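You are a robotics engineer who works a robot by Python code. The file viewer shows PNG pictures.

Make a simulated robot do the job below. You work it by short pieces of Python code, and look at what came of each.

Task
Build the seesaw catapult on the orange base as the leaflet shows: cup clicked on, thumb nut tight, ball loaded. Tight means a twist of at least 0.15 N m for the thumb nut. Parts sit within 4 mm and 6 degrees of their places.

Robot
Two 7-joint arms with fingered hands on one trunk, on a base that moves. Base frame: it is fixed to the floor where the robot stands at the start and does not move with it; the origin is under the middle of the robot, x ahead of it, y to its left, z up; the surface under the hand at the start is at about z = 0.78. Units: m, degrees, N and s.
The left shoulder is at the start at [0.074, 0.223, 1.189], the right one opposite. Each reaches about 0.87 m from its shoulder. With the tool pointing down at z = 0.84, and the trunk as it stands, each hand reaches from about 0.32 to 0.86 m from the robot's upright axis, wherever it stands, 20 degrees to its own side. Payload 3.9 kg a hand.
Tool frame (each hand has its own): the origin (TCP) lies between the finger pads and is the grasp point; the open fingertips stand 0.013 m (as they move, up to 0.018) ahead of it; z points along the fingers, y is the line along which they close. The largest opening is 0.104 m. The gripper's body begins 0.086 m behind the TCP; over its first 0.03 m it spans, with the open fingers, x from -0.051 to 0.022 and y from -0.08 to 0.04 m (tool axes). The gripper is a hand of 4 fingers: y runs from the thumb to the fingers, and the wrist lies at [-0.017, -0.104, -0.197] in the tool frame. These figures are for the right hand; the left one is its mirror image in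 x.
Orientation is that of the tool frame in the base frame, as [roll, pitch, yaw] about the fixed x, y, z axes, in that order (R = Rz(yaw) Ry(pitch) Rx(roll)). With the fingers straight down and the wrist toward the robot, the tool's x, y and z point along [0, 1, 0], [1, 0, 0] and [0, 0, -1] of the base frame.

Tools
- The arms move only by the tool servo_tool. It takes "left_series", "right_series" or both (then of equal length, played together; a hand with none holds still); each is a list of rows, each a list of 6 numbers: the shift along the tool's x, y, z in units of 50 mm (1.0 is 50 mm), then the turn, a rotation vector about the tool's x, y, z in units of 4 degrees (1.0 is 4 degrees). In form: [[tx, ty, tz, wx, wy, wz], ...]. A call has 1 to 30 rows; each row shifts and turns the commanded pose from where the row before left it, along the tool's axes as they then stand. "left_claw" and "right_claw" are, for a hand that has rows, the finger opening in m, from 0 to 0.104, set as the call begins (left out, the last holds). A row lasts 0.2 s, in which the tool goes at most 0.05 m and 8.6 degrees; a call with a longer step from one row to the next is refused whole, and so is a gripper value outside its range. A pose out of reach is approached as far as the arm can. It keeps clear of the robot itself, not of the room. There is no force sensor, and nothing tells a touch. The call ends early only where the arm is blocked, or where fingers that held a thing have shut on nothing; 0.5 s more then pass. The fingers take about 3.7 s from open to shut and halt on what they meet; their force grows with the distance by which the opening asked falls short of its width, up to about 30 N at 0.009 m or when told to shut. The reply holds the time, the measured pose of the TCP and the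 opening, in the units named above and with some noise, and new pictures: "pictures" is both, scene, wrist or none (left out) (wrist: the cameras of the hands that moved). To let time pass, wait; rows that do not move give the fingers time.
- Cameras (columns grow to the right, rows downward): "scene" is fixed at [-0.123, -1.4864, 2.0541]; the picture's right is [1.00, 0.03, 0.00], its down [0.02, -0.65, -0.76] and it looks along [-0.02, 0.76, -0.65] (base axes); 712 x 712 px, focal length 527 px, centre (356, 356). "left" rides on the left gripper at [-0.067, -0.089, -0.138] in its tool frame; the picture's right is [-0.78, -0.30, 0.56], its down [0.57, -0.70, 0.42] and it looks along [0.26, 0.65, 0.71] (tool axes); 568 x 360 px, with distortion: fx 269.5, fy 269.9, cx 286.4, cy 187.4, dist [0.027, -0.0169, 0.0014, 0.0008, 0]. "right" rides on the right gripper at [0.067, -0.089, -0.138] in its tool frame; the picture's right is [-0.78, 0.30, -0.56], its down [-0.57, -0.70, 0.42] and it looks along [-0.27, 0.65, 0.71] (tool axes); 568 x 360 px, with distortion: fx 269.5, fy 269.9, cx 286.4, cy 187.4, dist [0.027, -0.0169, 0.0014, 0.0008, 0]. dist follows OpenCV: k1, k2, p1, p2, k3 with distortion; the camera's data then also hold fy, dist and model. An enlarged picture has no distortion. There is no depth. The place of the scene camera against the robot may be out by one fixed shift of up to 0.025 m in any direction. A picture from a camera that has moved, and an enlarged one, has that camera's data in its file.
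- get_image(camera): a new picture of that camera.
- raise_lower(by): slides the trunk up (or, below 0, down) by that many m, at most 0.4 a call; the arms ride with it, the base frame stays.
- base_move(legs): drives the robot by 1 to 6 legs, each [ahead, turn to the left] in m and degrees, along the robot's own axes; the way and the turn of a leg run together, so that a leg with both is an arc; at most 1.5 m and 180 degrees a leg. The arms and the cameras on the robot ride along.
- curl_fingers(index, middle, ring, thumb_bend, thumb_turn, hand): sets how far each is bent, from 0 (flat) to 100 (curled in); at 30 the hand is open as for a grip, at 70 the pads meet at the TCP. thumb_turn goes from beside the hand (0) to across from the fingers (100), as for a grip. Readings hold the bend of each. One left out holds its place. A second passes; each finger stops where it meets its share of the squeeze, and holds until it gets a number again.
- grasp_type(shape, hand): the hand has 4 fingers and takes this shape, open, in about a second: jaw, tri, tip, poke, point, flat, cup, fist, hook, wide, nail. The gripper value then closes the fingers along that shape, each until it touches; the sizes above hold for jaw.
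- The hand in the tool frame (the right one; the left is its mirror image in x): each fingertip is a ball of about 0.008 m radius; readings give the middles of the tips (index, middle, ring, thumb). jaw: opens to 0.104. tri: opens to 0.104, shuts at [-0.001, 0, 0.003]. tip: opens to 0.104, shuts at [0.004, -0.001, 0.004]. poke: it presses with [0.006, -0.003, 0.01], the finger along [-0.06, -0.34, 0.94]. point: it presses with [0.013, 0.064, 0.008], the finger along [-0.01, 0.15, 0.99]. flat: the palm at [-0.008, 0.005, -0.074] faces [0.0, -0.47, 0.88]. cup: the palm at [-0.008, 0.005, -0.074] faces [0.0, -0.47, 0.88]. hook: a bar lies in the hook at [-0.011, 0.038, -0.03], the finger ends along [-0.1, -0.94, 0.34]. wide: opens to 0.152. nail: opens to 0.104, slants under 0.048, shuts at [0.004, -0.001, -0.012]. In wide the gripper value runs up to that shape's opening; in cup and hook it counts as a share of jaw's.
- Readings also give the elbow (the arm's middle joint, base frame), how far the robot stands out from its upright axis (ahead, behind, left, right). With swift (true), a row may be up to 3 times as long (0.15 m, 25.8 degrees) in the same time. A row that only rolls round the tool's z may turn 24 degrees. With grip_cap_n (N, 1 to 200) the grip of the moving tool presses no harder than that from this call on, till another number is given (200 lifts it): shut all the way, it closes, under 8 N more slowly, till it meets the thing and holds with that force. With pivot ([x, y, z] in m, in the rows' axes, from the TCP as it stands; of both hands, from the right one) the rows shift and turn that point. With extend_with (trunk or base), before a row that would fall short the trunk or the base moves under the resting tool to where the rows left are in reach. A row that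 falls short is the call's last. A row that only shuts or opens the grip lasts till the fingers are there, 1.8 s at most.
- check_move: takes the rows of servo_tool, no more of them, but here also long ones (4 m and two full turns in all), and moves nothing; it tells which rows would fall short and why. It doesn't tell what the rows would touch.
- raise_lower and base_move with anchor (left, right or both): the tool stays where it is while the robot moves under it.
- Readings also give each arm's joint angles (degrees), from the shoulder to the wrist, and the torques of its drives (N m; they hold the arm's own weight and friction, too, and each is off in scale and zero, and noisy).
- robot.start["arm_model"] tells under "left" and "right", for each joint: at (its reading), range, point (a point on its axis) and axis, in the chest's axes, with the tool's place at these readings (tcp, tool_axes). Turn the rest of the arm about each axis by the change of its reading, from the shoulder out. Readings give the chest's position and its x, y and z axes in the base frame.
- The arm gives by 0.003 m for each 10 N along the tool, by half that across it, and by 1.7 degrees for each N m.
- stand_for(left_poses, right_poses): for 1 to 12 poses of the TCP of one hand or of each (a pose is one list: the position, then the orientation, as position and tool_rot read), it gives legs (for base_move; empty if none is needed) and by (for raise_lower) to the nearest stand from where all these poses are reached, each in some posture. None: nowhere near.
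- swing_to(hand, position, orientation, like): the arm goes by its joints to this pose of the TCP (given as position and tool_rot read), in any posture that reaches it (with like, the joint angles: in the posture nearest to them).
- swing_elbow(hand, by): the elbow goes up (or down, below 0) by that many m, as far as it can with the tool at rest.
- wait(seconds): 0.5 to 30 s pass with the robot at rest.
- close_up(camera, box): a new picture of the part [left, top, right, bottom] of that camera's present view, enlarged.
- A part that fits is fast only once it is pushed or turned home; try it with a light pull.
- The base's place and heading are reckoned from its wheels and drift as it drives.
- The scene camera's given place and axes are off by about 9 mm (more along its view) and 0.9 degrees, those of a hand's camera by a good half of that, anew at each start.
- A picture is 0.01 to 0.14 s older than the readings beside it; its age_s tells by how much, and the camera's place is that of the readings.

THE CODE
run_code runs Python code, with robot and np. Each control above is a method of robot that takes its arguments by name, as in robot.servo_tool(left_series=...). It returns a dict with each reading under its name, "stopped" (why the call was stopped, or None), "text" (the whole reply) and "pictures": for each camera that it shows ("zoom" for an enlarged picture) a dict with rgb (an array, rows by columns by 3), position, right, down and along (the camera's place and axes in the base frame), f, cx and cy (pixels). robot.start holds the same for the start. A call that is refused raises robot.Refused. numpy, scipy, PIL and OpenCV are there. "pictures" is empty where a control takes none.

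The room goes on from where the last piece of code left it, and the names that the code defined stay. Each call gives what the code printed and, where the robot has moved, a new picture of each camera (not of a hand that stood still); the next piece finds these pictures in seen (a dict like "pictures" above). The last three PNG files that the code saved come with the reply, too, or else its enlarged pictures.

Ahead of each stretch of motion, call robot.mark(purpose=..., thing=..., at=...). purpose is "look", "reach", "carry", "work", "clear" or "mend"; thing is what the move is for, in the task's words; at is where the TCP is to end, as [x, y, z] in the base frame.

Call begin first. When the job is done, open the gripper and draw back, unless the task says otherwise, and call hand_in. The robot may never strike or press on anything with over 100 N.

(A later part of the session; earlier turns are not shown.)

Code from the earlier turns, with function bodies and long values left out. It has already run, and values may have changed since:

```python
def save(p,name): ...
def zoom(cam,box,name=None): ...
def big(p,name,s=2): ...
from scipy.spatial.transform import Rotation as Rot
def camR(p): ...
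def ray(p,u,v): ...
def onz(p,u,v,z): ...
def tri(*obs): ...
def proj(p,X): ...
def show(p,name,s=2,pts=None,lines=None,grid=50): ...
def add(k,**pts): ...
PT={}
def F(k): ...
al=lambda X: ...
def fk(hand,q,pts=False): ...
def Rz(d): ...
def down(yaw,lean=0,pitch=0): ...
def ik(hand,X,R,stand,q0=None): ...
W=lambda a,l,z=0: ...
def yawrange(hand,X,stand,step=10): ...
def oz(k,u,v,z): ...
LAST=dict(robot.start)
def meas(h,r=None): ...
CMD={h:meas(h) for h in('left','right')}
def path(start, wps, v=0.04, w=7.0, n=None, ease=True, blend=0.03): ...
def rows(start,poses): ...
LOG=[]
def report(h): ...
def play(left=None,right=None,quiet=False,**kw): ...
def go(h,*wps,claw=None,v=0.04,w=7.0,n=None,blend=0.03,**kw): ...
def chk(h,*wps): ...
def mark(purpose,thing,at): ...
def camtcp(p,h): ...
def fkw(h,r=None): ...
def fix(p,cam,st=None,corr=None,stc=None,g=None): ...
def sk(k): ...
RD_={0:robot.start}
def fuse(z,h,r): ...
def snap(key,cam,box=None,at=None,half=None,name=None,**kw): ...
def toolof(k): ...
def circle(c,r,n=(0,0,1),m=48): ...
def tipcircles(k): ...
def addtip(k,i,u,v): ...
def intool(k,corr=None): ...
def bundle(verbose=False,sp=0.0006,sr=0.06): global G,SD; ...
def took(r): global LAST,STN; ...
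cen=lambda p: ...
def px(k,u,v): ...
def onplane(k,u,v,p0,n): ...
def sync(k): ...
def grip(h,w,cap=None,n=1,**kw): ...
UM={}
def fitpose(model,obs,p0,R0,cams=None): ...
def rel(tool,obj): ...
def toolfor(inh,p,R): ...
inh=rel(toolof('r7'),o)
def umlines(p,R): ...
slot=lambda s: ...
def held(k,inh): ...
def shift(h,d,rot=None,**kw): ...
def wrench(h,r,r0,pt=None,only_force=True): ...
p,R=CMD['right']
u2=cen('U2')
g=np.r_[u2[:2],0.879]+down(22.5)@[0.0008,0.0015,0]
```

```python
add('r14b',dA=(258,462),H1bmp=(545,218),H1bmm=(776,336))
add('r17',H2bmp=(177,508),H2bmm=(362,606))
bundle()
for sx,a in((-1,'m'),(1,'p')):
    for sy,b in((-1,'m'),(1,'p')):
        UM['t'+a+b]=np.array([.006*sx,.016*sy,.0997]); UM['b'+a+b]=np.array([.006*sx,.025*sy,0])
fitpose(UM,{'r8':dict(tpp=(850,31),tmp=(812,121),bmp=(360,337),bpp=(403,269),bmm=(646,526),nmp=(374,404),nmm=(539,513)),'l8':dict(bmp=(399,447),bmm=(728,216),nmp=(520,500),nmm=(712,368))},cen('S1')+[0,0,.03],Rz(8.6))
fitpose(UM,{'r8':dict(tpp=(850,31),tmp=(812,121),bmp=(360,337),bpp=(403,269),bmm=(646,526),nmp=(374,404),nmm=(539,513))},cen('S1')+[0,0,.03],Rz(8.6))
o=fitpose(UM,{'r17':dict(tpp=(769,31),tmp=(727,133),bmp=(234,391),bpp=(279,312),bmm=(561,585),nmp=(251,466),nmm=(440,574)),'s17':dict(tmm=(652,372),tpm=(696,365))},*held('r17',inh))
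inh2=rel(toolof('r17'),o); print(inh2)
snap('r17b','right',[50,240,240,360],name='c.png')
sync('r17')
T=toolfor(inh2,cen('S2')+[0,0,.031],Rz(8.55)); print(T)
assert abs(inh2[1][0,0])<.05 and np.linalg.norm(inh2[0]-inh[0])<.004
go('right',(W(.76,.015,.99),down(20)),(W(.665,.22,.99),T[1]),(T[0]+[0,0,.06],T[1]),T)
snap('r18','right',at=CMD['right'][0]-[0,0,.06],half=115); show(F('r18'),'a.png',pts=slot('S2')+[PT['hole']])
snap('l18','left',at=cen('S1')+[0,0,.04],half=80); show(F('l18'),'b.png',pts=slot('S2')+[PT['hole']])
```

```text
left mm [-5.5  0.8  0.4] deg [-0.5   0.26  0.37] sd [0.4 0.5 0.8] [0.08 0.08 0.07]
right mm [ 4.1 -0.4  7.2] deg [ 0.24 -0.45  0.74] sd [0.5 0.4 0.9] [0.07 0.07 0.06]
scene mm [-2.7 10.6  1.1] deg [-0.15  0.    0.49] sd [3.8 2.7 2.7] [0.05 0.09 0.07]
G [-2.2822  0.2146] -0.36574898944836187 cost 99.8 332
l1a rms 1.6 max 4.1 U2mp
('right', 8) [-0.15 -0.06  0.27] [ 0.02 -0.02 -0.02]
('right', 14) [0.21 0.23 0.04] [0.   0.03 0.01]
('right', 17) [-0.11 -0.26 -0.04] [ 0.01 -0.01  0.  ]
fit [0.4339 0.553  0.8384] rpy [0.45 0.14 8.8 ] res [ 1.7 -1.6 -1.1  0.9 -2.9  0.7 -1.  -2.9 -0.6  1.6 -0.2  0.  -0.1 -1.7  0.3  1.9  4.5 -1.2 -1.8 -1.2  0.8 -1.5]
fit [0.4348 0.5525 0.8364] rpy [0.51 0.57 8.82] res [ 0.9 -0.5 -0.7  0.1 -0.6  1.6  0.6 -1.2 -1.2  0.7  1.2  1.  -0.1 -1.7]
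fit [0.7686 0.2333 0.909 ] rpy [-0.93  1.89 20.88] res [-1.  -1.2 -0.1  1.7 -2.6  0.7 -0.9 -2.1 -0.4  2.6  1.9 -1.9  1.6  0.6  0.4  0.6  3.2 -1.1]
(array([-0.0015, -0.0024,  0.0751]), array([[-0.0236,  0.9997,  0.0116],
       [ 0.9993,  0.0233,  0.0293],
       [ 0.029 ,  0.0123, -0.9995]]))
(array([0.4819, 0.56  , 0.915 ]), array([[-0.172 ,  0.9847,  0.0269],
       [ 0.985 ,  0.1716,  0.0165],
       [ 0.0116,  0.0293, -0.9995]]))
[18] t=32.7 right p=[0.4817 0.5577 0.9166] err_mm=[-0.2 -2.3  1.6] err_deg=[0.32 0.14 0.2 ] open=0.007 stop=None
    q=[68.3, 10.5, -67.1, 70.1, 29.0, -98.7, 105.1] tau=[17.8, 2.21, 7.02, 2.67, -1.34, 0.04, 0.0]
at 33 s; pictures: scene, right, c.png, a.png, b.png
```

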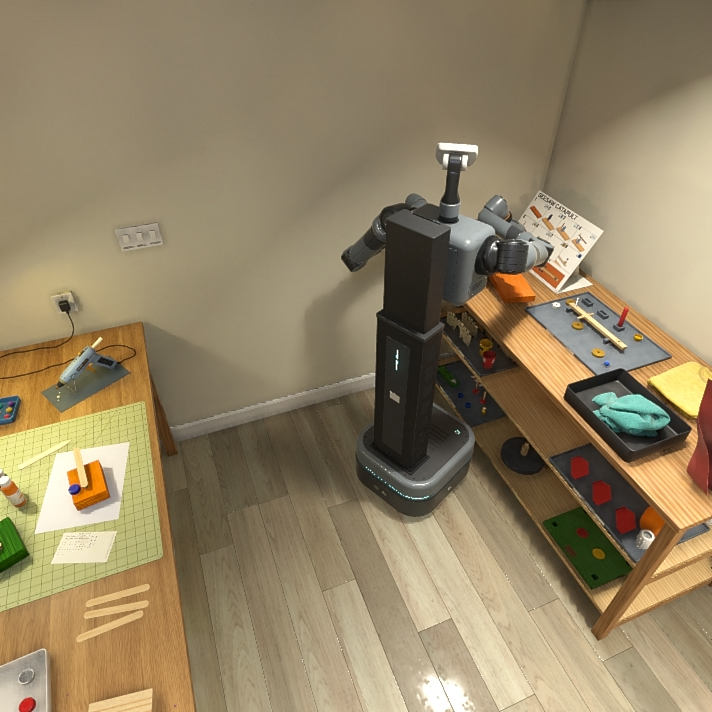

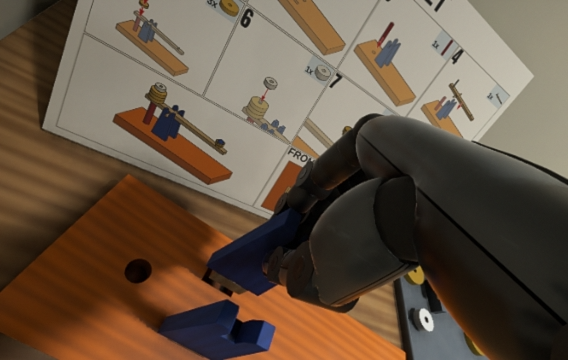

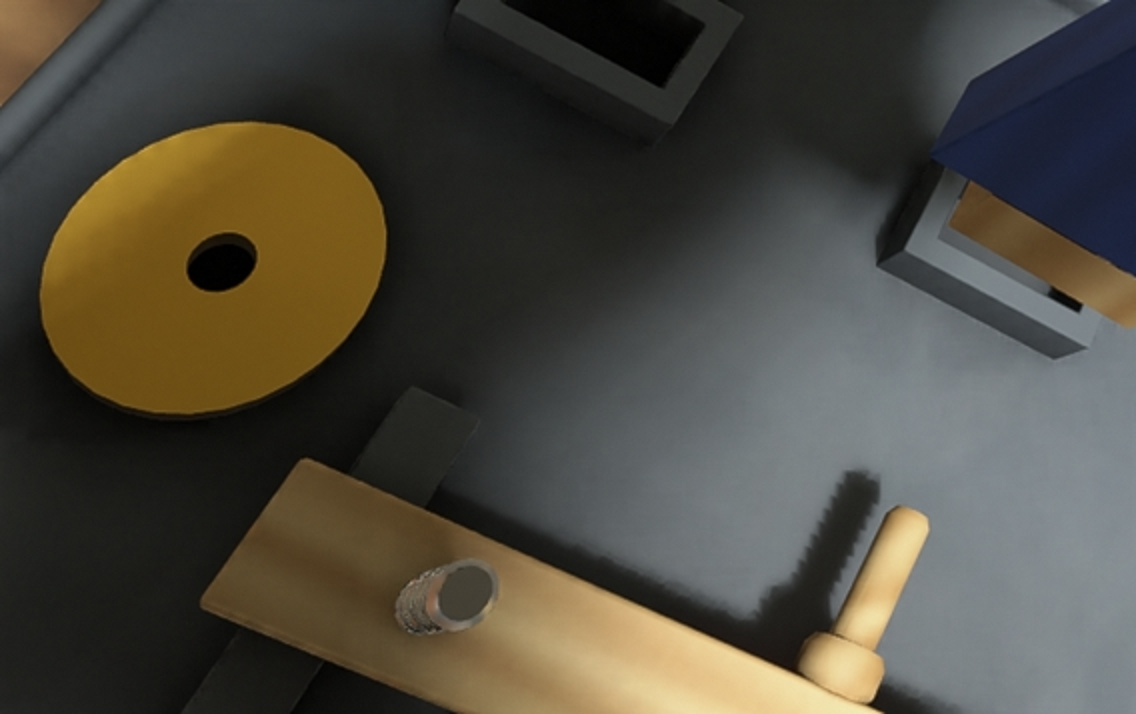

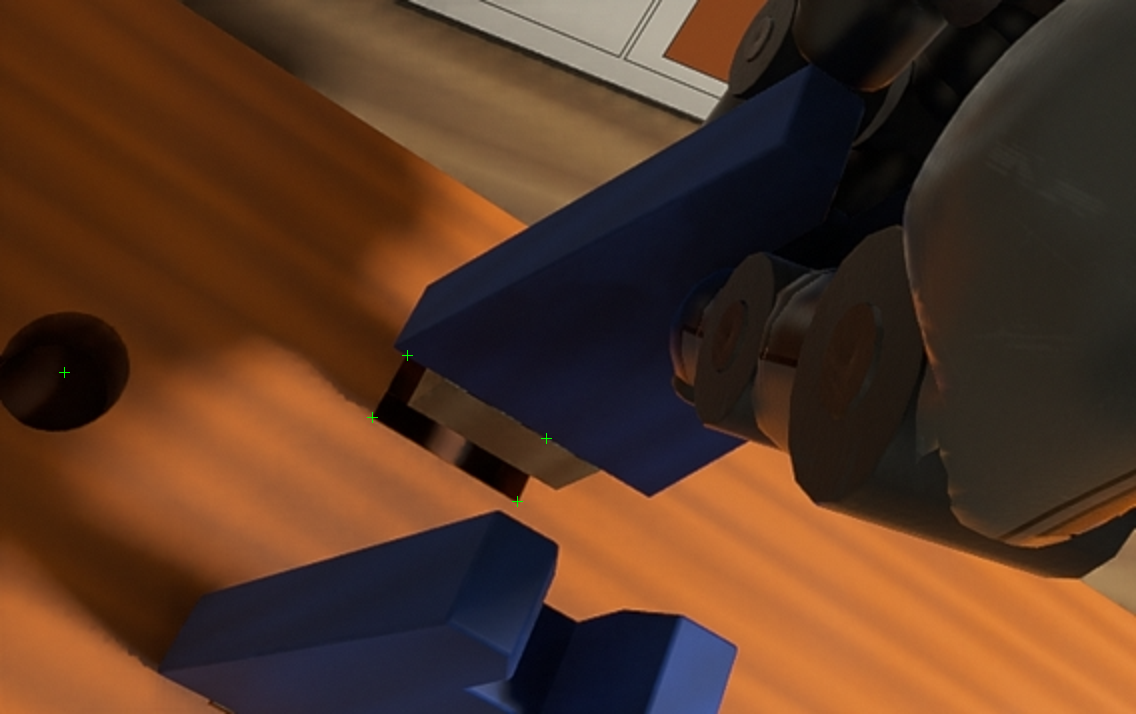

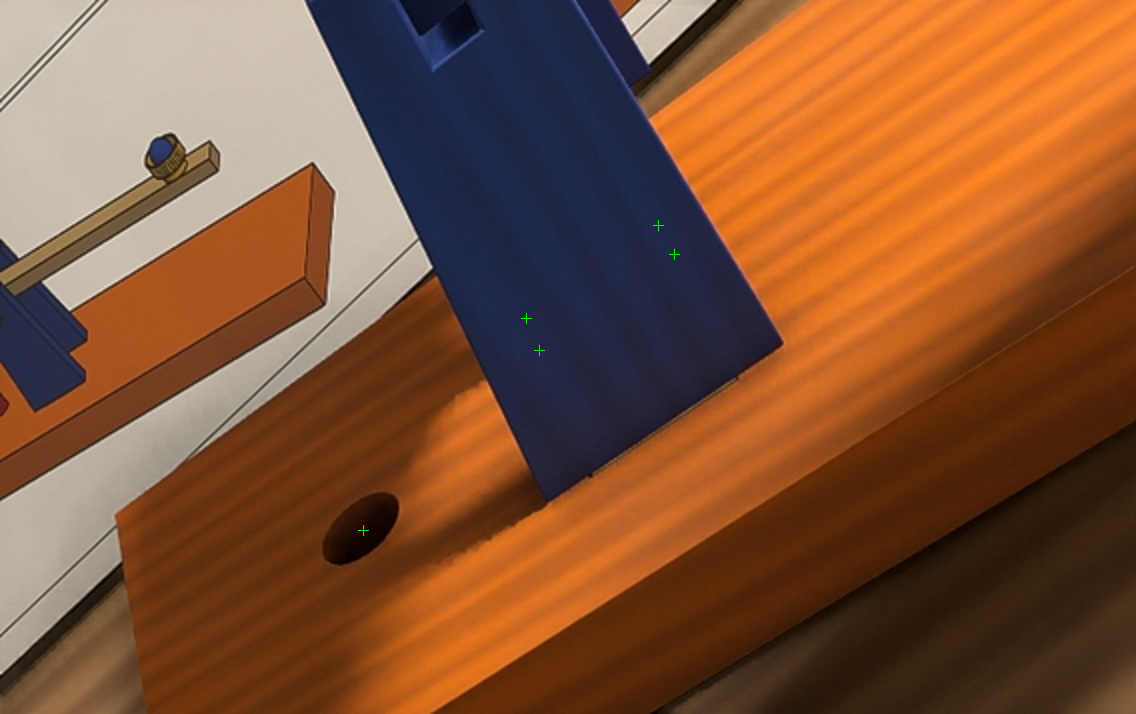

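```python
add('r17b',dA=(222,262),stud=(466,594),Asp=(303,457),Asm=(200,603),H1bmm=(647,146))
add('r18',hole=(63,371),S2mp=(372,417),S2mm=(517,501))
add('l18',hole=(361,528),Opp=(116,515))
bundle()
for sx,a in((-1,'m'),(1,'p')):
    for sy,b in((-1,'m'),(1,'p')):
        UM['t'+a+b]=np.array([.006*sx,.0158*sy,.0995]); UM['b'+a+b]=np.array([.006*sx,.0247*sy,0])
o=fitpose(UM,{'r18':dict(tpp=(812,64),tmp=(781,144),bmp=(393,346),bpp=(428,284),bmm=(649,497),nmp=(407,404),nmm=(555,490)),'l18':dict(bmm=(649,70))},cen('S2')+[0,0,.03],Rz(8.6))
print('offset mm',(o[0]-cen('S2'))*1000, (o[0]+o[1]@[0,0,-.02]-cen('S2'))*1000,rel(toolof('r18'),o))
o2=fitpose(UM,{'r17':dict(tpp=(769,31),tmp=(727,133),bmp=(234,391),bpp=(279,312),bmm=(561,585),nmp=(251,466),nmm=(440,574)),'s17':dict(tmm=(652,372),tpm=(696,365))},*held('r17',inh))
o2=held('r18',rel(toolof('r17'),o2)); print((o2[0]+o2[1]@[0,0,-.02]-cen('S2'))*1000)
o1=fitpose(UM,{'r18':dict(tpp=(497,510),tmp=(448,621),tpm=(737,646),bmp=(158,669),bpp=(202,595)),'l18':dict(bmm=(784,344),bmp=(548,503))},cen('S1'),Rz(8.6)); print((o1[0]-cen('S1'))*1000)
```

```text
left mm [-5.5  0.8  0.5] deg [-0.51  0.28  0.39] sd [0.4 0.5 0.8] [0.08 0.08 0.06]
right mm [ 4.2 -0.4  7.3] deg [ 0.23 -0.46  0.75] sd [0.5 0.4 0.8] [0.07 0.07 0.06]
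scene mm [-1.5 11.2  1. ] deg [-0.13 -0.03  0.49] sd [3.5 2.6 2.5] [0.05 0.08 0.07]
G [-1.9556 -0.1553] -0.3364989953261759 cost 109.7 352
l1a rms 1.6 max 4.1 U2mp
r17b rms 2.1 max 4.2 H1bmm
s2 rms 1.4 max 4.1 Asp
('right', 14) [0.2  0.26 0.13] [0.01 0.02 0.01]
('right', 17) [-0.1  -0.42 -0.31] [0.01 0.02 0.01]
('right', 18) [0.03 0.1  0.2 ] [ 0.  0. -0.]
fit [0.481  0.5582 0.8424] rpy [0.43 0.21 9.09] res [ 0.4 -1.6 -0.2  1.  -1.2  1.5  0.2 -1.  -1.1  1.   0.3 -0.8  0.8 -0.9  1.2 -0.3]
offset mm [-0.8528 -1.1186 33.6598] [-0.948  -0.9811 13.6605] (array([-0.001 , -0.0028,  0.0744]), array([[-0.0183,  0.9998,  0.0106],
       [ 0.9993,  0.018 ,  0.0313],
       [ 0.0311,  0.0111, -0.9995]]))
fit [0.7687 0.2333 0.9089] rpy [-0.93  2.07 20.87] res [-1.2 -0.8  0.2  1.4 -0.8  1.7  0.7 -0.9 -2.9  0.9  1.5 -1.8  1.   0.5  0.2 -0.1  3.  -1.7]
[-0.358  -1.3607 12.6179]
fit [0.4346 0.5523 0.8092] rpy [0.2  0.03 8.73] res [ 2.2 -1.8 -2.4  2.2  0.5 -1.  -1.3  2.7  2.2 -2.7  0.4  1.1 -0.4  0.1]
[ 0.0968 -0.0935  0.3965]
at 33 s; pictures: none, as the robot has not moved
```

```python
p,R=CMD['right']; q=p+[.0008,.0011,0]; R=Rz(-.4)@R
mark('work','second blue upright into its slot',q-[0,0,.034])
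go('right',(q-[0,0,.007],R),(q-[0,0,.0365],R),v=0.005,blend=0.002)
print(LAST['right_fingertips'],wrench('right',LAST,RD_[18]))
snap('r19','right',at=CMD['right'][0]-[0,0,.05],half=125); show(F('r19'),'a.png',pts=[PT['hole']],lines=umlines(cen('S2'),Rz(8.55)))
```

```text
[19] t=34.6 right p=[0.4825 0.561  0.8865] err_mm=[-0.2 -0.1  8. ] err_deg=[0.53 0.07 0.1 ] open=0.007 stop=None
    q=[66.5, 8.4, -68.9, 65.8, 27.4, -95.1, 106.3] tau=[13.56, 0.41, 4.24, 1.87, 0.07, 0.05, -0.13]
[[0.0084, 0.0106, 0.0041], [-0.0109, 0.0092, 0.0035], [-0.0307, -0.0045, -0.0642], [-0.0019, -0.0114, 0.001]] [1.18 0.98 7.6 ]
at 35 s; pictures: scene, right, a.png
```

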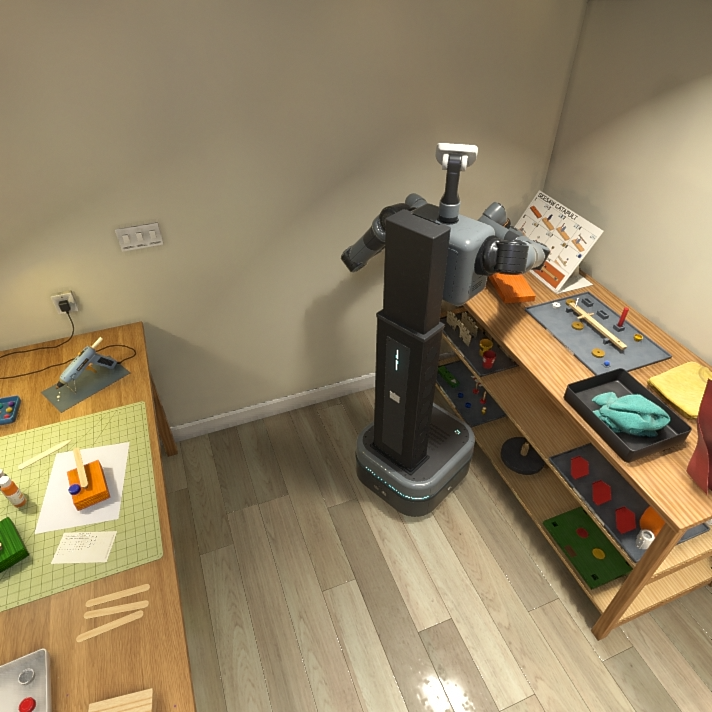

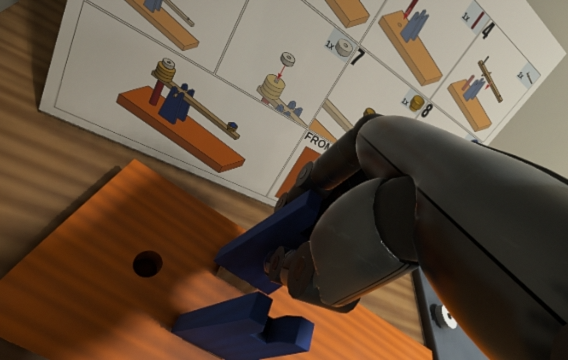

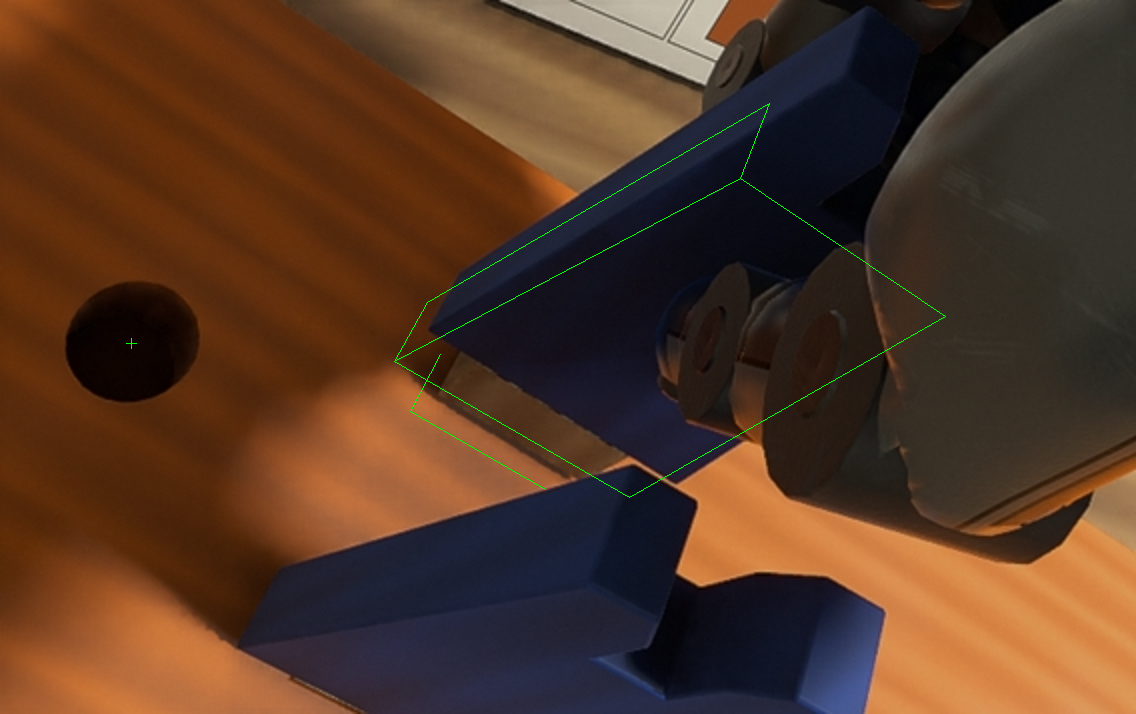

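```python
add('r19',hole=(132,341))
snap('r19b','right',at=cen('S2')+[0,0,.01],half=50); show(F('r19b'),'a.png',pts=slot('S2'))
snap('l19','left',at=cen('S1')+[0,0,.08],half=60); show(F('l19'),'b.png')
o=fitpose(UM,{'r19':dict(tpp=(868,6),tmp=(849,77),bmp=(428,329),bpp=(461,271),bmm=(676,484))},cen('S2')+[0,0,.03],Rz(8.6))
print('offset mm',(o[0]-cen('S2'))*1000, (o[0]+o[1]@[0,0,-.02]-cen('S2'))*1000,rel(toolof('r19'),o))
```

```text
fit [0.4805 0.56   0.8282] rpy [0.32 3.22 7.56] res [ 2.3 -0.6 -2.   0.3  0.2  1.8  0.7 -0.3 -1.2 -1. ]
offset mm [-1.3556  0.678  19.4586] [-2.4854  0.6398 -0.5094] (array([-0.0015, -0.0038,  0.0575]), array([[-0.0367,  0.9992,  0.0147],
       [ 0.9957,  0.0353,  0.086 ],
       [ 0.0855,  0.0178, -0.9962]]))
at 35 s; pictures: a.png, b.png
```

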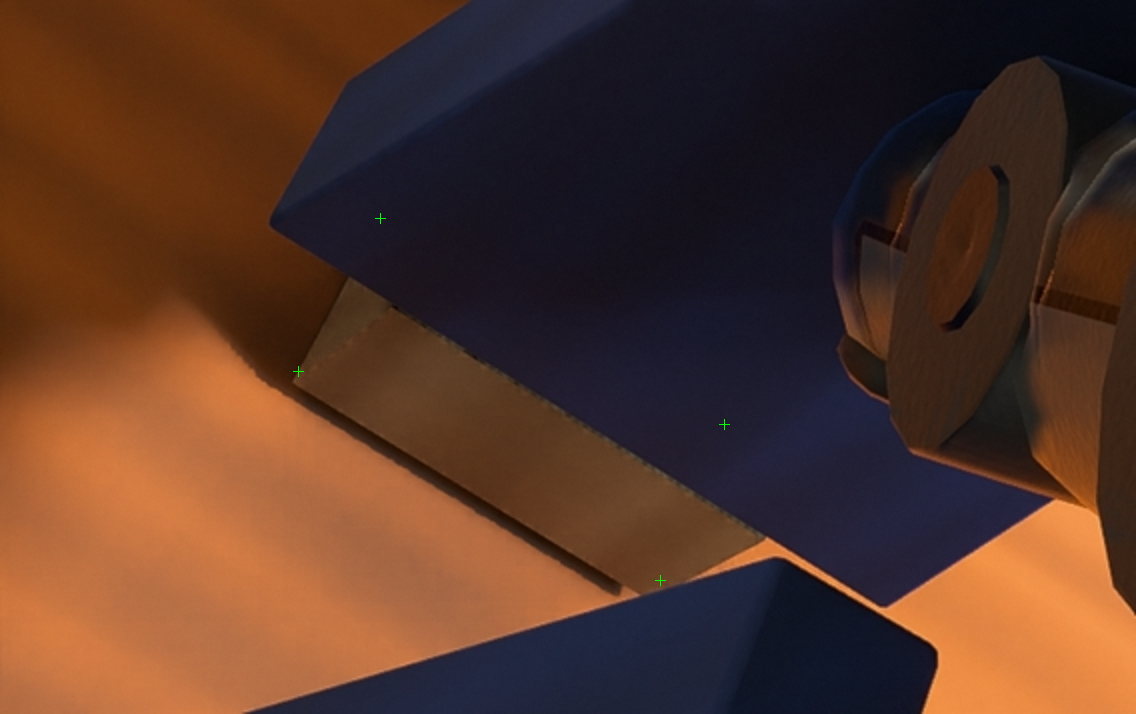

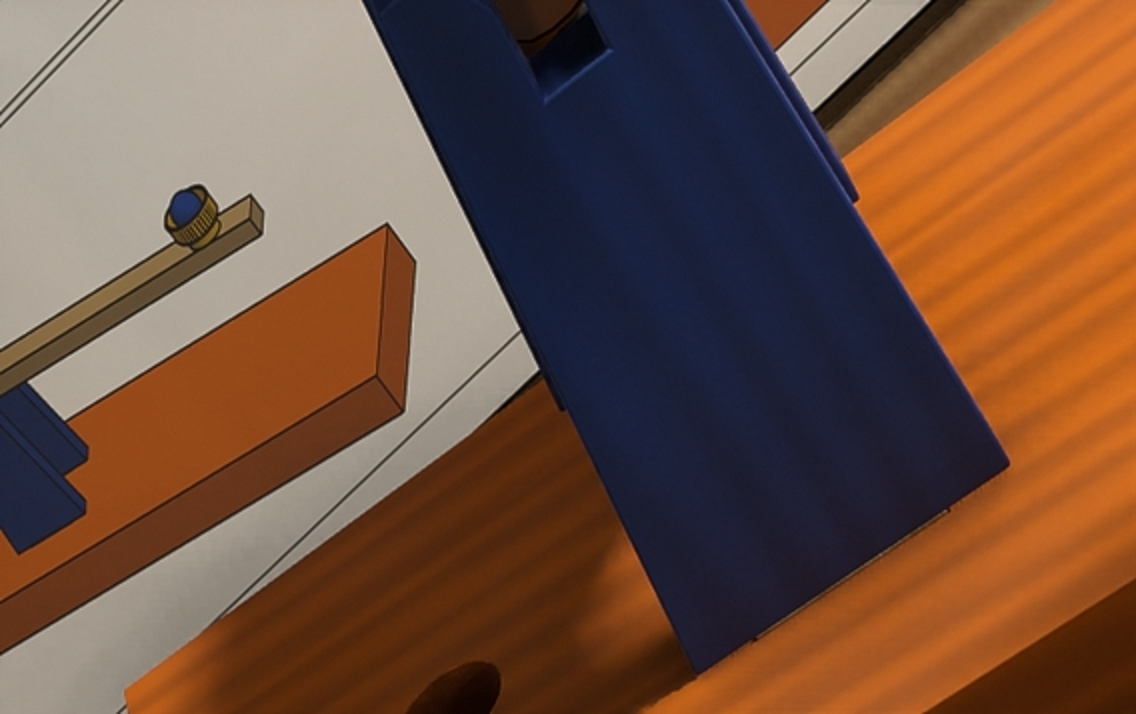

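```python
add('l19',Opp=(124,692)); bundle()
o=fitpose(UM,{'r19':dict(tpp=(868,6),tmp=(849,77),bmp=(428,329),bpp=(461,271),bmm=(676,484)),'r19b':dict(bmp=(268,225),bpp=(348,79),bmm=(886,607),nmp=(292,382)),'l19':dict(bmm=(860,202),bmp=(561,413))},cen('S2')+[0,0,.03],Rz(8.6))
print('offset mm',(o[0]-cen('S2'))*1000, (o[0]+o[1]@[0,0,-.02]-cen('S2'))*1000)
p7,R7=toolof('r7')
for uv,x in(((569,392),-.011),((566,273),-.013),((740,430),-.021)):
    print('joint',R7.T@(onplane('s7',*uv,p7+R7@[x,0,0],R7[:,0])-p7))
tl=toolof('r19'); inh2=rel(tl,o); T=toolfor(inh2,cen('S2')+[0,0,.0235],Rz(8.55)); print(tl[0],T[0],CMD['right'][0])
off=toolof('r18')[0]-LOG[17][2]['right'][0]; print(LOG[17][0],off)
mark('mend','second blue upright into its slot',T[0])
dR=toolof('r18')[1]@LOG[17][2]['right'][1].T
p,R=CMD['right']
go('right',(p+[0,0,.008],R),(T[0]-off,dR.T@T[1]),n=5,v=0.004,w=2,blend=0.001)
print(LAST['right_fingertips'])
snap('r20','right',at=CMD['right'][0]-[0,0,.04],half=135); show(F('r20'),'a.png',pts=[PT['hole']])
snap('r20b','right',at=cen('S2')+[0,0,.01],half=50); show(F('r20b'),'b.png',pts=slot('S2'))
snap('l20','left',at=cen('S1')+[0,0,.08],half=60); show(F('l20'),'c.png')
```

```text
left mm [-5.6  0.8  0.4] deg [-0.49  0.29  0.41] sd [0.4 0.5 0.8] [0.08 0.08 0.06]
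right mm [ 4.1 -0.4  7.2] deg [ 0.23 -0.46  0.76] sd [0.5 0.4 0.8] [0.07 0.07 0.06]
scene mm [-2.  11.2  1.1] deg [-0.13 -0.02  0.49] sd [3.5 2.6 2.5] [0.05 0.08 0.07]
G [-2.0054 -0.1619] -0.33112116422518434 cost 110.5 356
l1a rms 1.6 max 4.1 U2mp
r17b rms 2.1 max 4.2 H1bmm
s2 rms 1.4 max 4.1 Asp
('right', 17) [-0.09 -0.41 -0.31] [0.01 0.02 0.01]
('right', 18) [0.03 0.04 0.22] [ 0.  0. -0.]
('right', 19) [-0.06  0.21 -0.09] [-0.01 -0.   -0.  ]
fit [0.4798 0.5599 0.8286] rpy [0.24 3.24 7.6 ] res [ 2.4 -1.3 -1.8 -0.1 -0.3  2.9  0.3  0.5 -0.7  0.1 -0.9  2.9  2.6 -0.7 -4.5 -1.3  1.  -1.3 -0.8 -2.7  1.2 -0.9]
offset mm [-2.0084  0.5418 19.8179] [-3.1409  0.4768 -0.1499]
joint [-0.011  -0.0206 -0.0183]
joint [-0.013  -0.0355 -0.0527]
joint [-0.021   0.0225 -0.0043]
[0.4823 0.5604 0.8857] [0.4811 0.5597 0.8894] [0.4827 0.5611 0.8785]
18 [-0.0001 -0.0019  0.002 ]
[20] t=36.1 right p=[0.4807 0.5601 0.8887] err_mm=[-0.4 -1.5  1.2] err_deg=[0.04 0.14 0.02] open=0.0058 stop=None
    q=[66.8, 8.2, -70.7, 66.7, 25.2, -96.3, 106.9] tau=[17.99, 0.84, 6.39, 2.21, -1.24, -0.09, 0.01]
[[0.0084, 0.0106, 0.0041], [-0.0114, 0.0093, 0.0031], [-0.0307, -0.0045, -0.0642], [0.0003, -0.0125, 0.002]]
at 36 s; pictures: scene, right, a.png, b.png, c.png
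```

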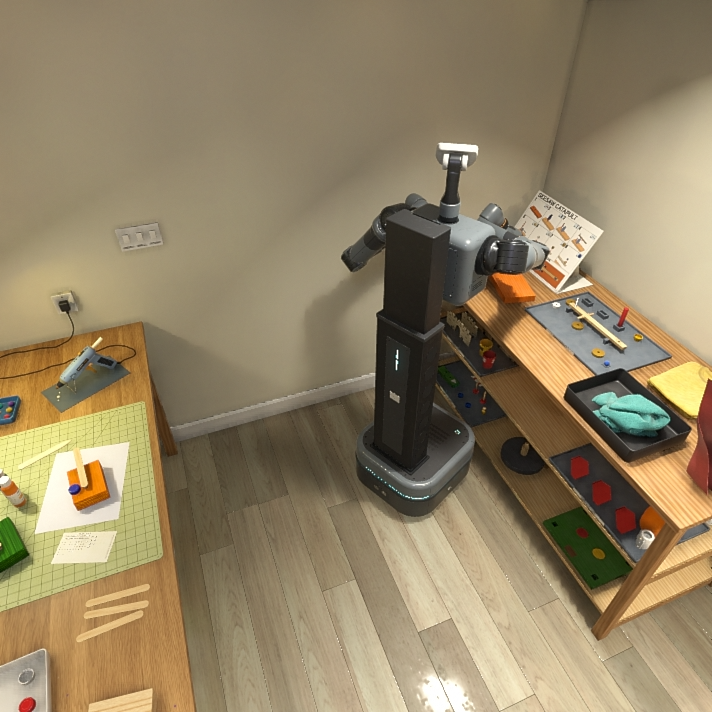

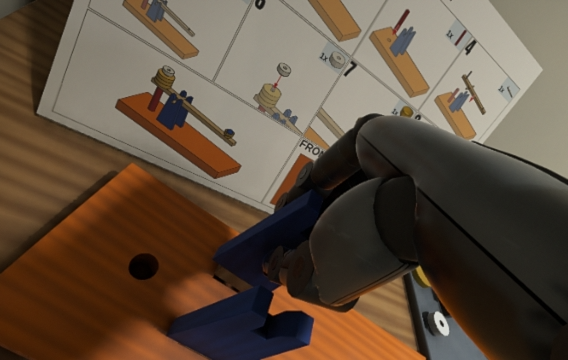

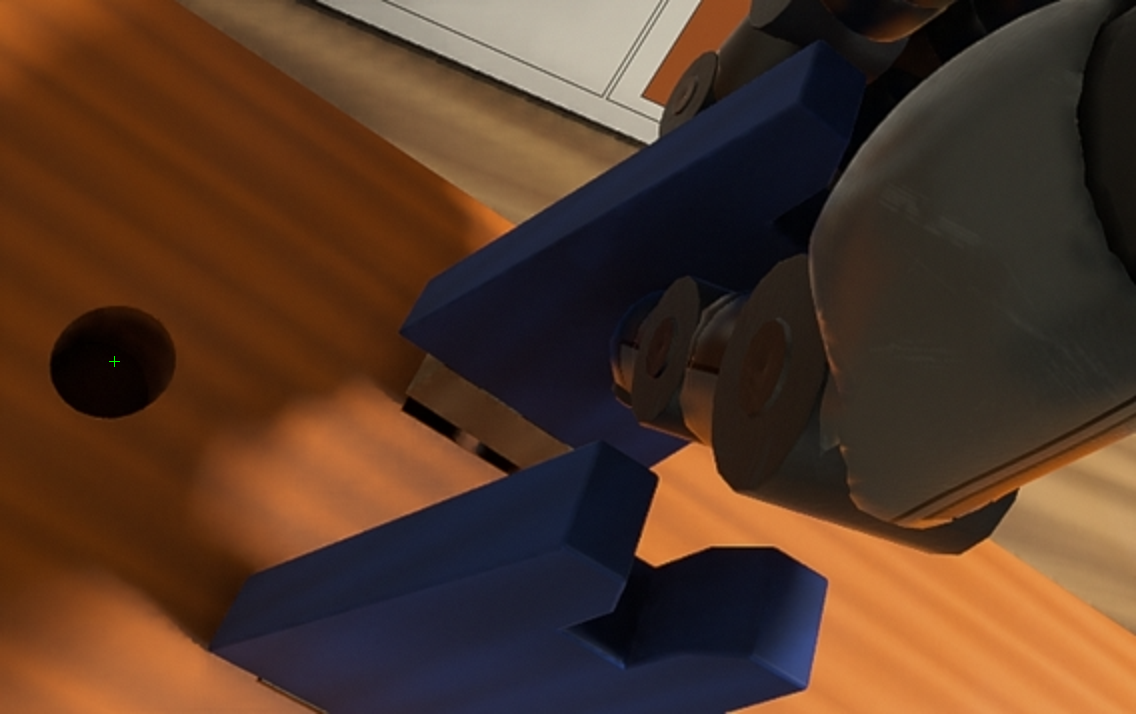

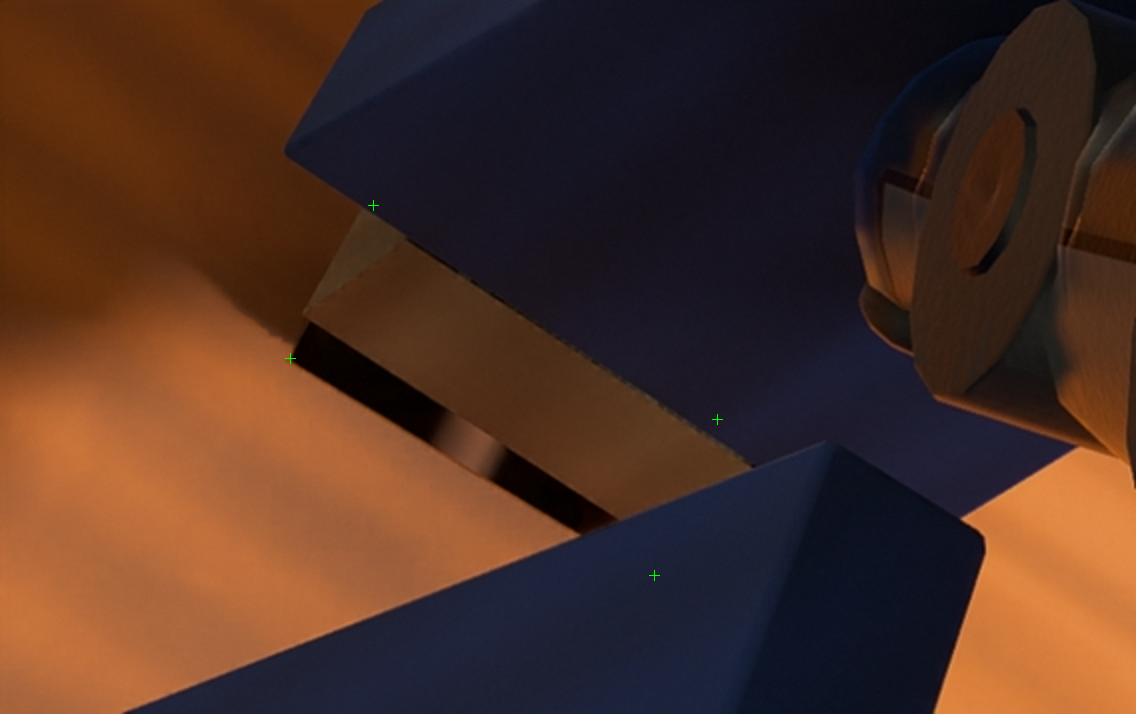

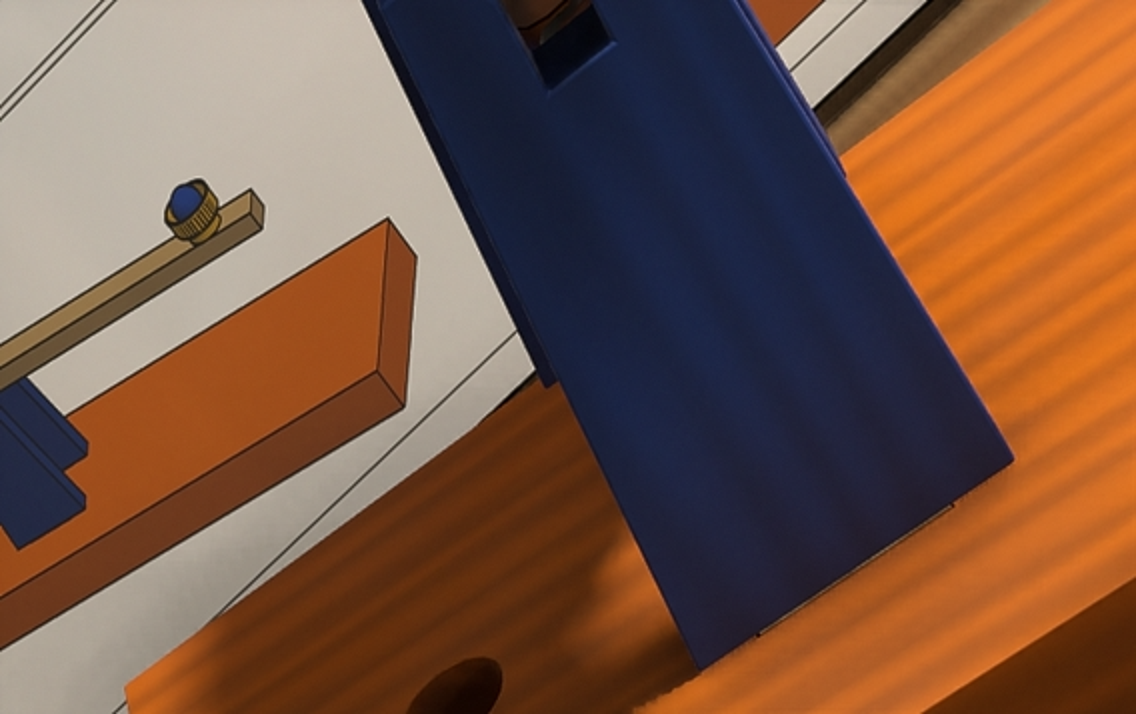

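```python
add('l20',Opp=(124,688)); add('r20',hole=(113,362)); add('r20b',S2mp=(289,360)); bundle()
o=fitpose(UM,{'r20':dict(tpp=(820,40),tmp=(801,106),bmp=(398,332),bpp=(431,279)),'r20b':dict(bmp=(284,153),bpp=(366,10),nmp=(303,314)),'l20':dict(bmm=(847,175),bmp=(546,389))},cen('S2')+[0,0,.03],Rz(8.6))
print('offset mm',(o[0]-cen('S2'))*1000, (o[0]+o[1]@[0,0,-.02]-cen('S2'))*1000, rel(toolof('r20'),o))
a=oz('r20b',303,314,o[0][2]-.017);b=oz('r20b',617,517,o[0][2]-.017); print('tenon yaw',np.degrees(np.arctan2(b[0]-a[0],a[1]-b[1])))
a=oz('r20b',289,360,.8088);b=oz('r20b',580,533,.8088); print('slot yaw',np.degrees(np.arctan2(b[0]-a[0],a[1]-b[1])))
```

```text
left mm [-5.6  0.8  0.4] deg [-0.49  0.3   0.41] sd [0.4 0.5 0.7] [0.07 0.08 0.06]
right mm [ 4.1 -0.4  7.2] deg [ 0.22 -0.46  0.76] sd [0.4 0.4 0.8] [0.07 0.07 0.06]
scene mm [-1.9 11.2  1.1] deg [-0.13 -0.02  0.5 ] sd [3.5 2.6 2.4] [0.05 0.08 0.07]
G [-1.9939 -0.1787] -0.3268463023382081 cost 110.9 362
l1a rms 1.6 max 4.1 U2mp
r17b rms 2.0 max 4.2 H1bmm
s2 rms 1.4 max 4.1 Asp
('right', 18) [0.02 0.04 0.19] [ 0.  0. -0.]
('right', 19) [-0.09  0.21 -0.1 ] [-0.01 -0.   -0.  ]
('right', 20) [ 0.06 -0.04  0.12] [ 0.  0. -0.]
fit [0.4817 0.5614 0.8317] rpy [ 0.89 -0.17  8.02] res [ 1.9 -1.4 -1.  -0.3  0.3  3.3 -0.7  0.5 -1.7  4.3  2.7 -3.3  0.8 -1.8 -1.5  2.4  0.4  1. ]
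offset mm [-0.1258  1.9508 22.9036] [-0.1112  2.2668  2.9061] (array([ 0.0002, -0.0041,  0.0568]), array([[-0.0423,  0.9991, -0.0046],
       [ 0.9956,  0.0426,  0.0839],
       [ 0.084 , -0.001 , -0.9965]]))
tenon yaw 6.7308379393941085
slot yaw 8.684302662560105
at 36 s; pictures: none, as the robot has not moved
```

```python
def nudge(h,d,rv=(0,0,0),about=None):
    p,R=CMD[h]; Q=Rot.from_rotvec(np.radians(rv)).as_matrix(); a=np.zeros(3) if about is None else np.array(about)
    return p+a-Q@a+np.array(d)/1000,Q@R
q,R=nudge('right',[.3,-2.2,0],(-.8,.15,1.4),[0,0,-.077])
play(right=[(q,R),(q-[0,0,.001],R),(q-[0,0,.003],R),(q-[0,0,.005],R),(q-[0,0,.007],R)])
print(LAST['right_fingertips'],wrench('right',LAST,RD_[20]))
snap('r21b','right',at=cen('S2')+[0,0,.01],half=50); show(F('r21b'),'b.png',pts=slot('S2'))
snap('l21','left',at=cen('S1')+[0,0,.08],half=60); show(F('l21'),'c.png')
```

```text
[21] t=37.3 right p=[0.4823 0.5604 0.882 ] err_mm=[ 0.7 -0.1  1.5] err_deg=[ 0.35 -0.1   0.22] open=0.0057 stop=None
    q=[66.2, 8.6, -71.1, 66.9, 25.0, -95.2, 105.7] tau=[16.7, 0.91, 5.77, 1.95, -1.03, 0.1, 0.06]
[[0.0084, 0.0106, 0.0041], [-0.0114, 0.0093, 0.0031], [-0.0307, -0.0045, -0.0642], [0.0006, -0.0127, 0.0021]] [-0.6  -1.16  2.38]
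at 37 s; pictures: scene, right, b.png, c.png
```

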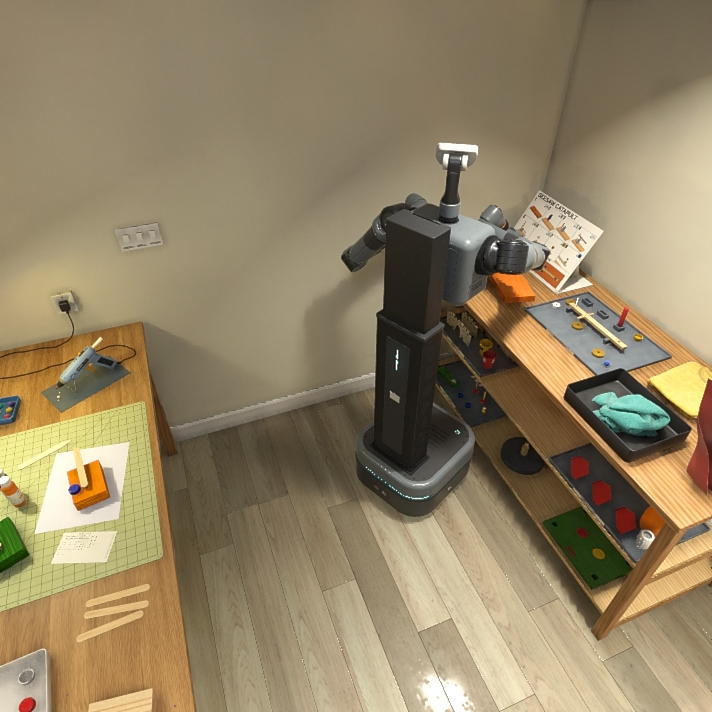

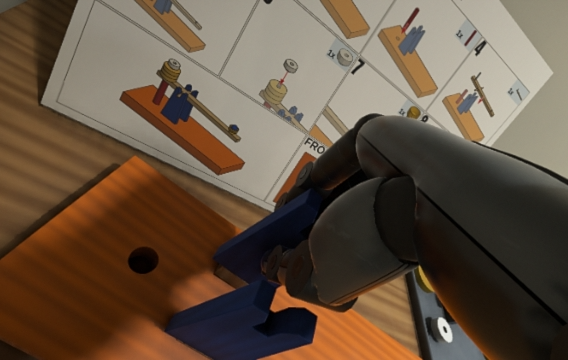

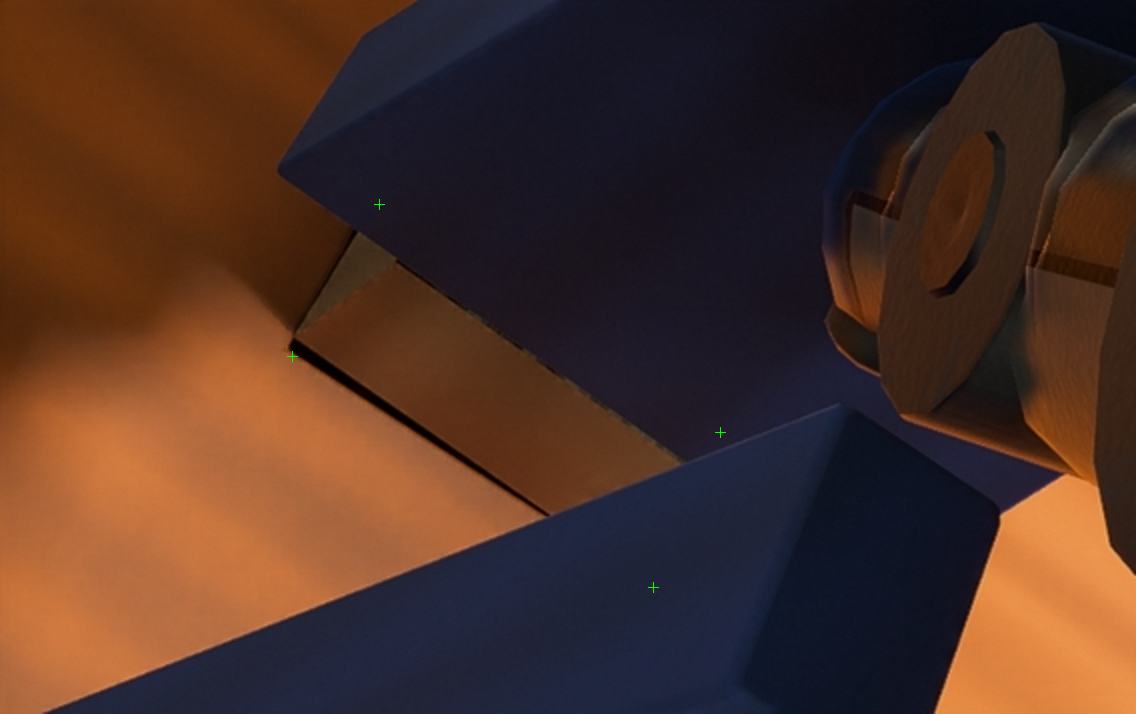

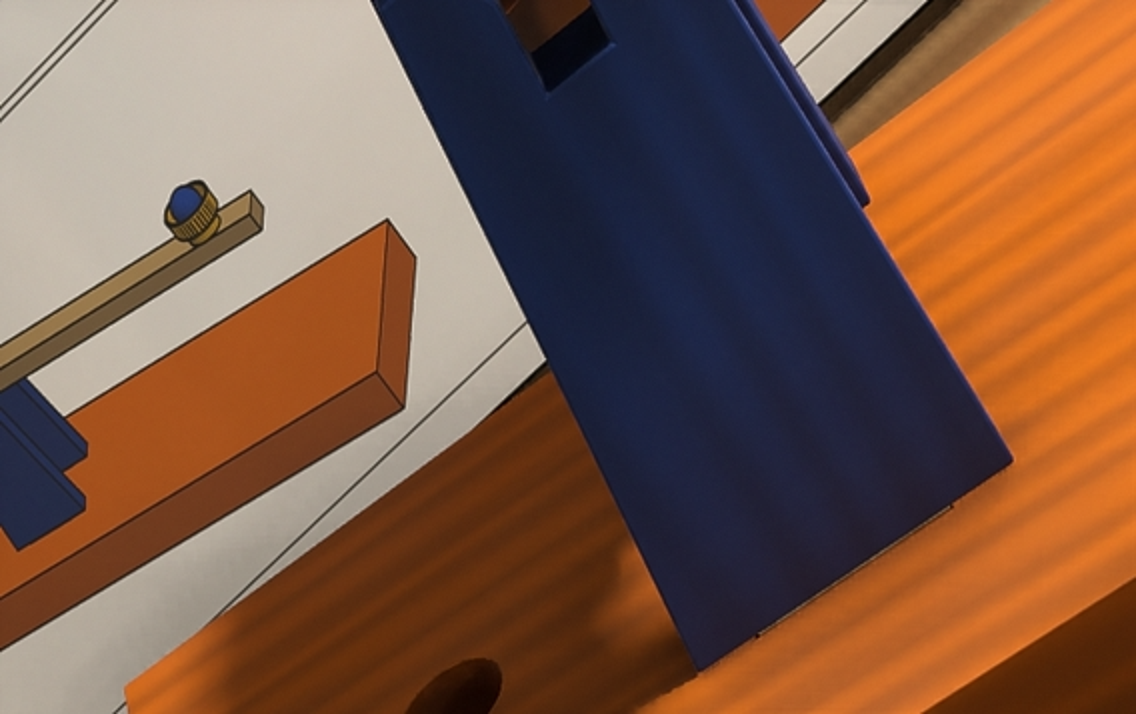

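```python
mark('work','second blue upright into its slot',CMD['right'][0]-[0,0,.018])
shift('right',[-.3,.2,-11],n=4)
print(LAST['right_fingertips'],wrench('right',LAST,RD_[20]))
snap('r22b','right',at=cen('S2')+[0,0,.03],half=100); show(F('r22b'),'b.png',pts=slot('S2'),lines=umlines(cen('S2'),Rz(8.55))+umlines(cen('S1'),Rz(8.55)))
```

```text
[22] t=38.6 right p=[0.4802 0.5586 0.8713] err_mm=[-1.1 -2.1  1.8] err_deg=[ 0.35 -0.1   0.22] open=0.0057 stop=None
    q=[65.6, 7.9, -71.8, 65.5, 24.5, -94.0, 106.0] tau=[17.32, 0.4, 5.92, 2.1, -1.05, 0.11, -0.01]
[[0.0084, 0.0106, 0.0041], [-0.0114, 0.0093, 0.0031], [-0.0307, -0.0045, -0.0642], [0.0006, -0.0127, 0.0021]] [ 0.15 -0.71  1.54]
at 39 s; pictures: scene, right, b.png
```

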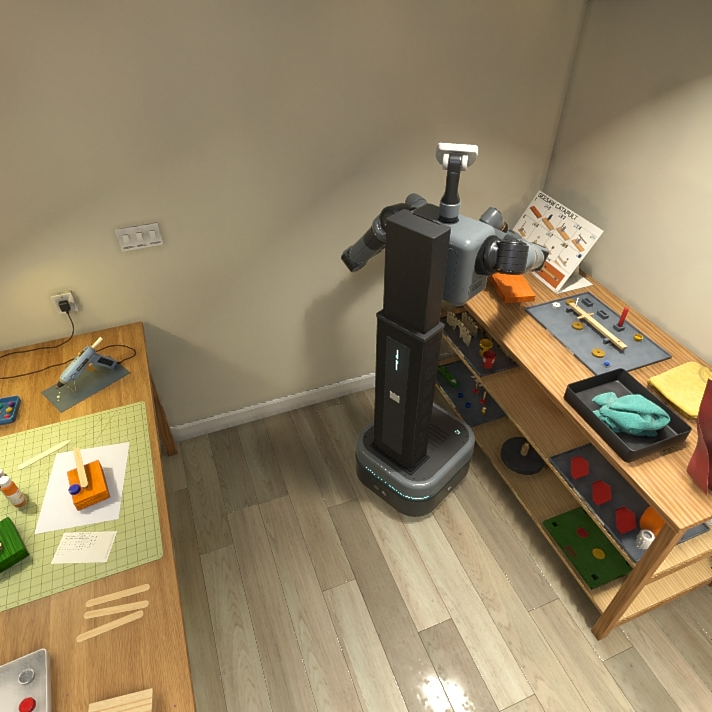

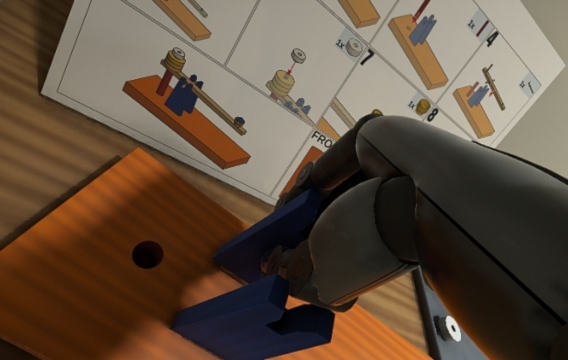

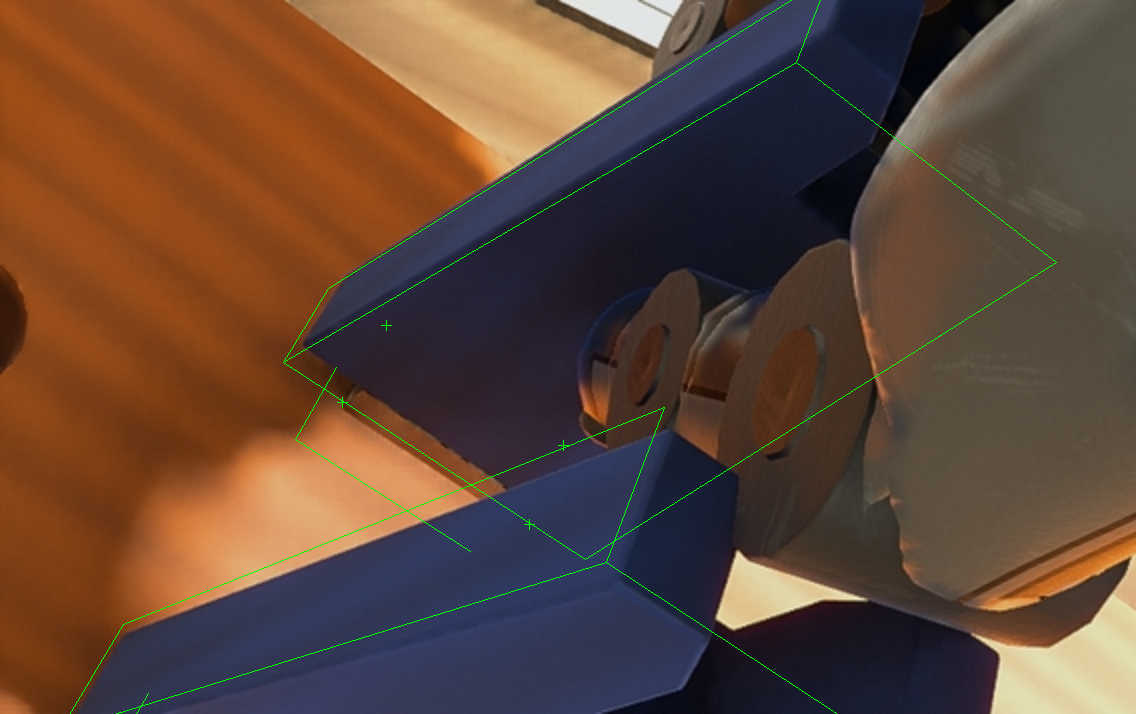

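```python
p,R=CMD['right']
mark('clear','second blue upright',p+[0,0,.02])
play(right=[(p+[0,0,.0005],R),(p+[0,0,.001],R),(p+[0,0,.001],R),(p+[0,0,.002],R),(p+[0,0,.005],R),(p+[0,0,.011],R),(p+[0,0,.016],R)],right_claw=0.019)
print(LAST['right_fingertips'])
snap('r23b','right',at=cen('S2')+[0,0,.03],half=110); show(F('r23b'),'b.png',pts=slot('S2'),lines=umlines(cen('S2'),Rz(8.55))+umlines(cen('S1'),Rz(8.55)))
snap('l23','left',at=cen('S1')+[0,0,.08],half=60); show(F('l23'),'c.png')
```

```text
[23] t=41.2 right p=[0.4807 0.5584 0.886 ] err_mm=[-0.6 -2.3  0.5] err_deg=[ 0.37 -0.2   0.12] open=0.0206 stop=None
    q=[66.9, 9.1, -71.6, 67.7, 25.9, -95.7, 106.1] tau=[18.63, 0.82, 7.15, 1.97, -1.15, 0.05, -0.06]
[[0.0083, 0.0182, 0.0042], [-0.011, 0.0167, 0.0039], [-0.0306, -0.0071, -0.0543], [0.0007, -0.0181, 0.003]]
at 41 s; pictures: scene, right, b.png, c.png
```

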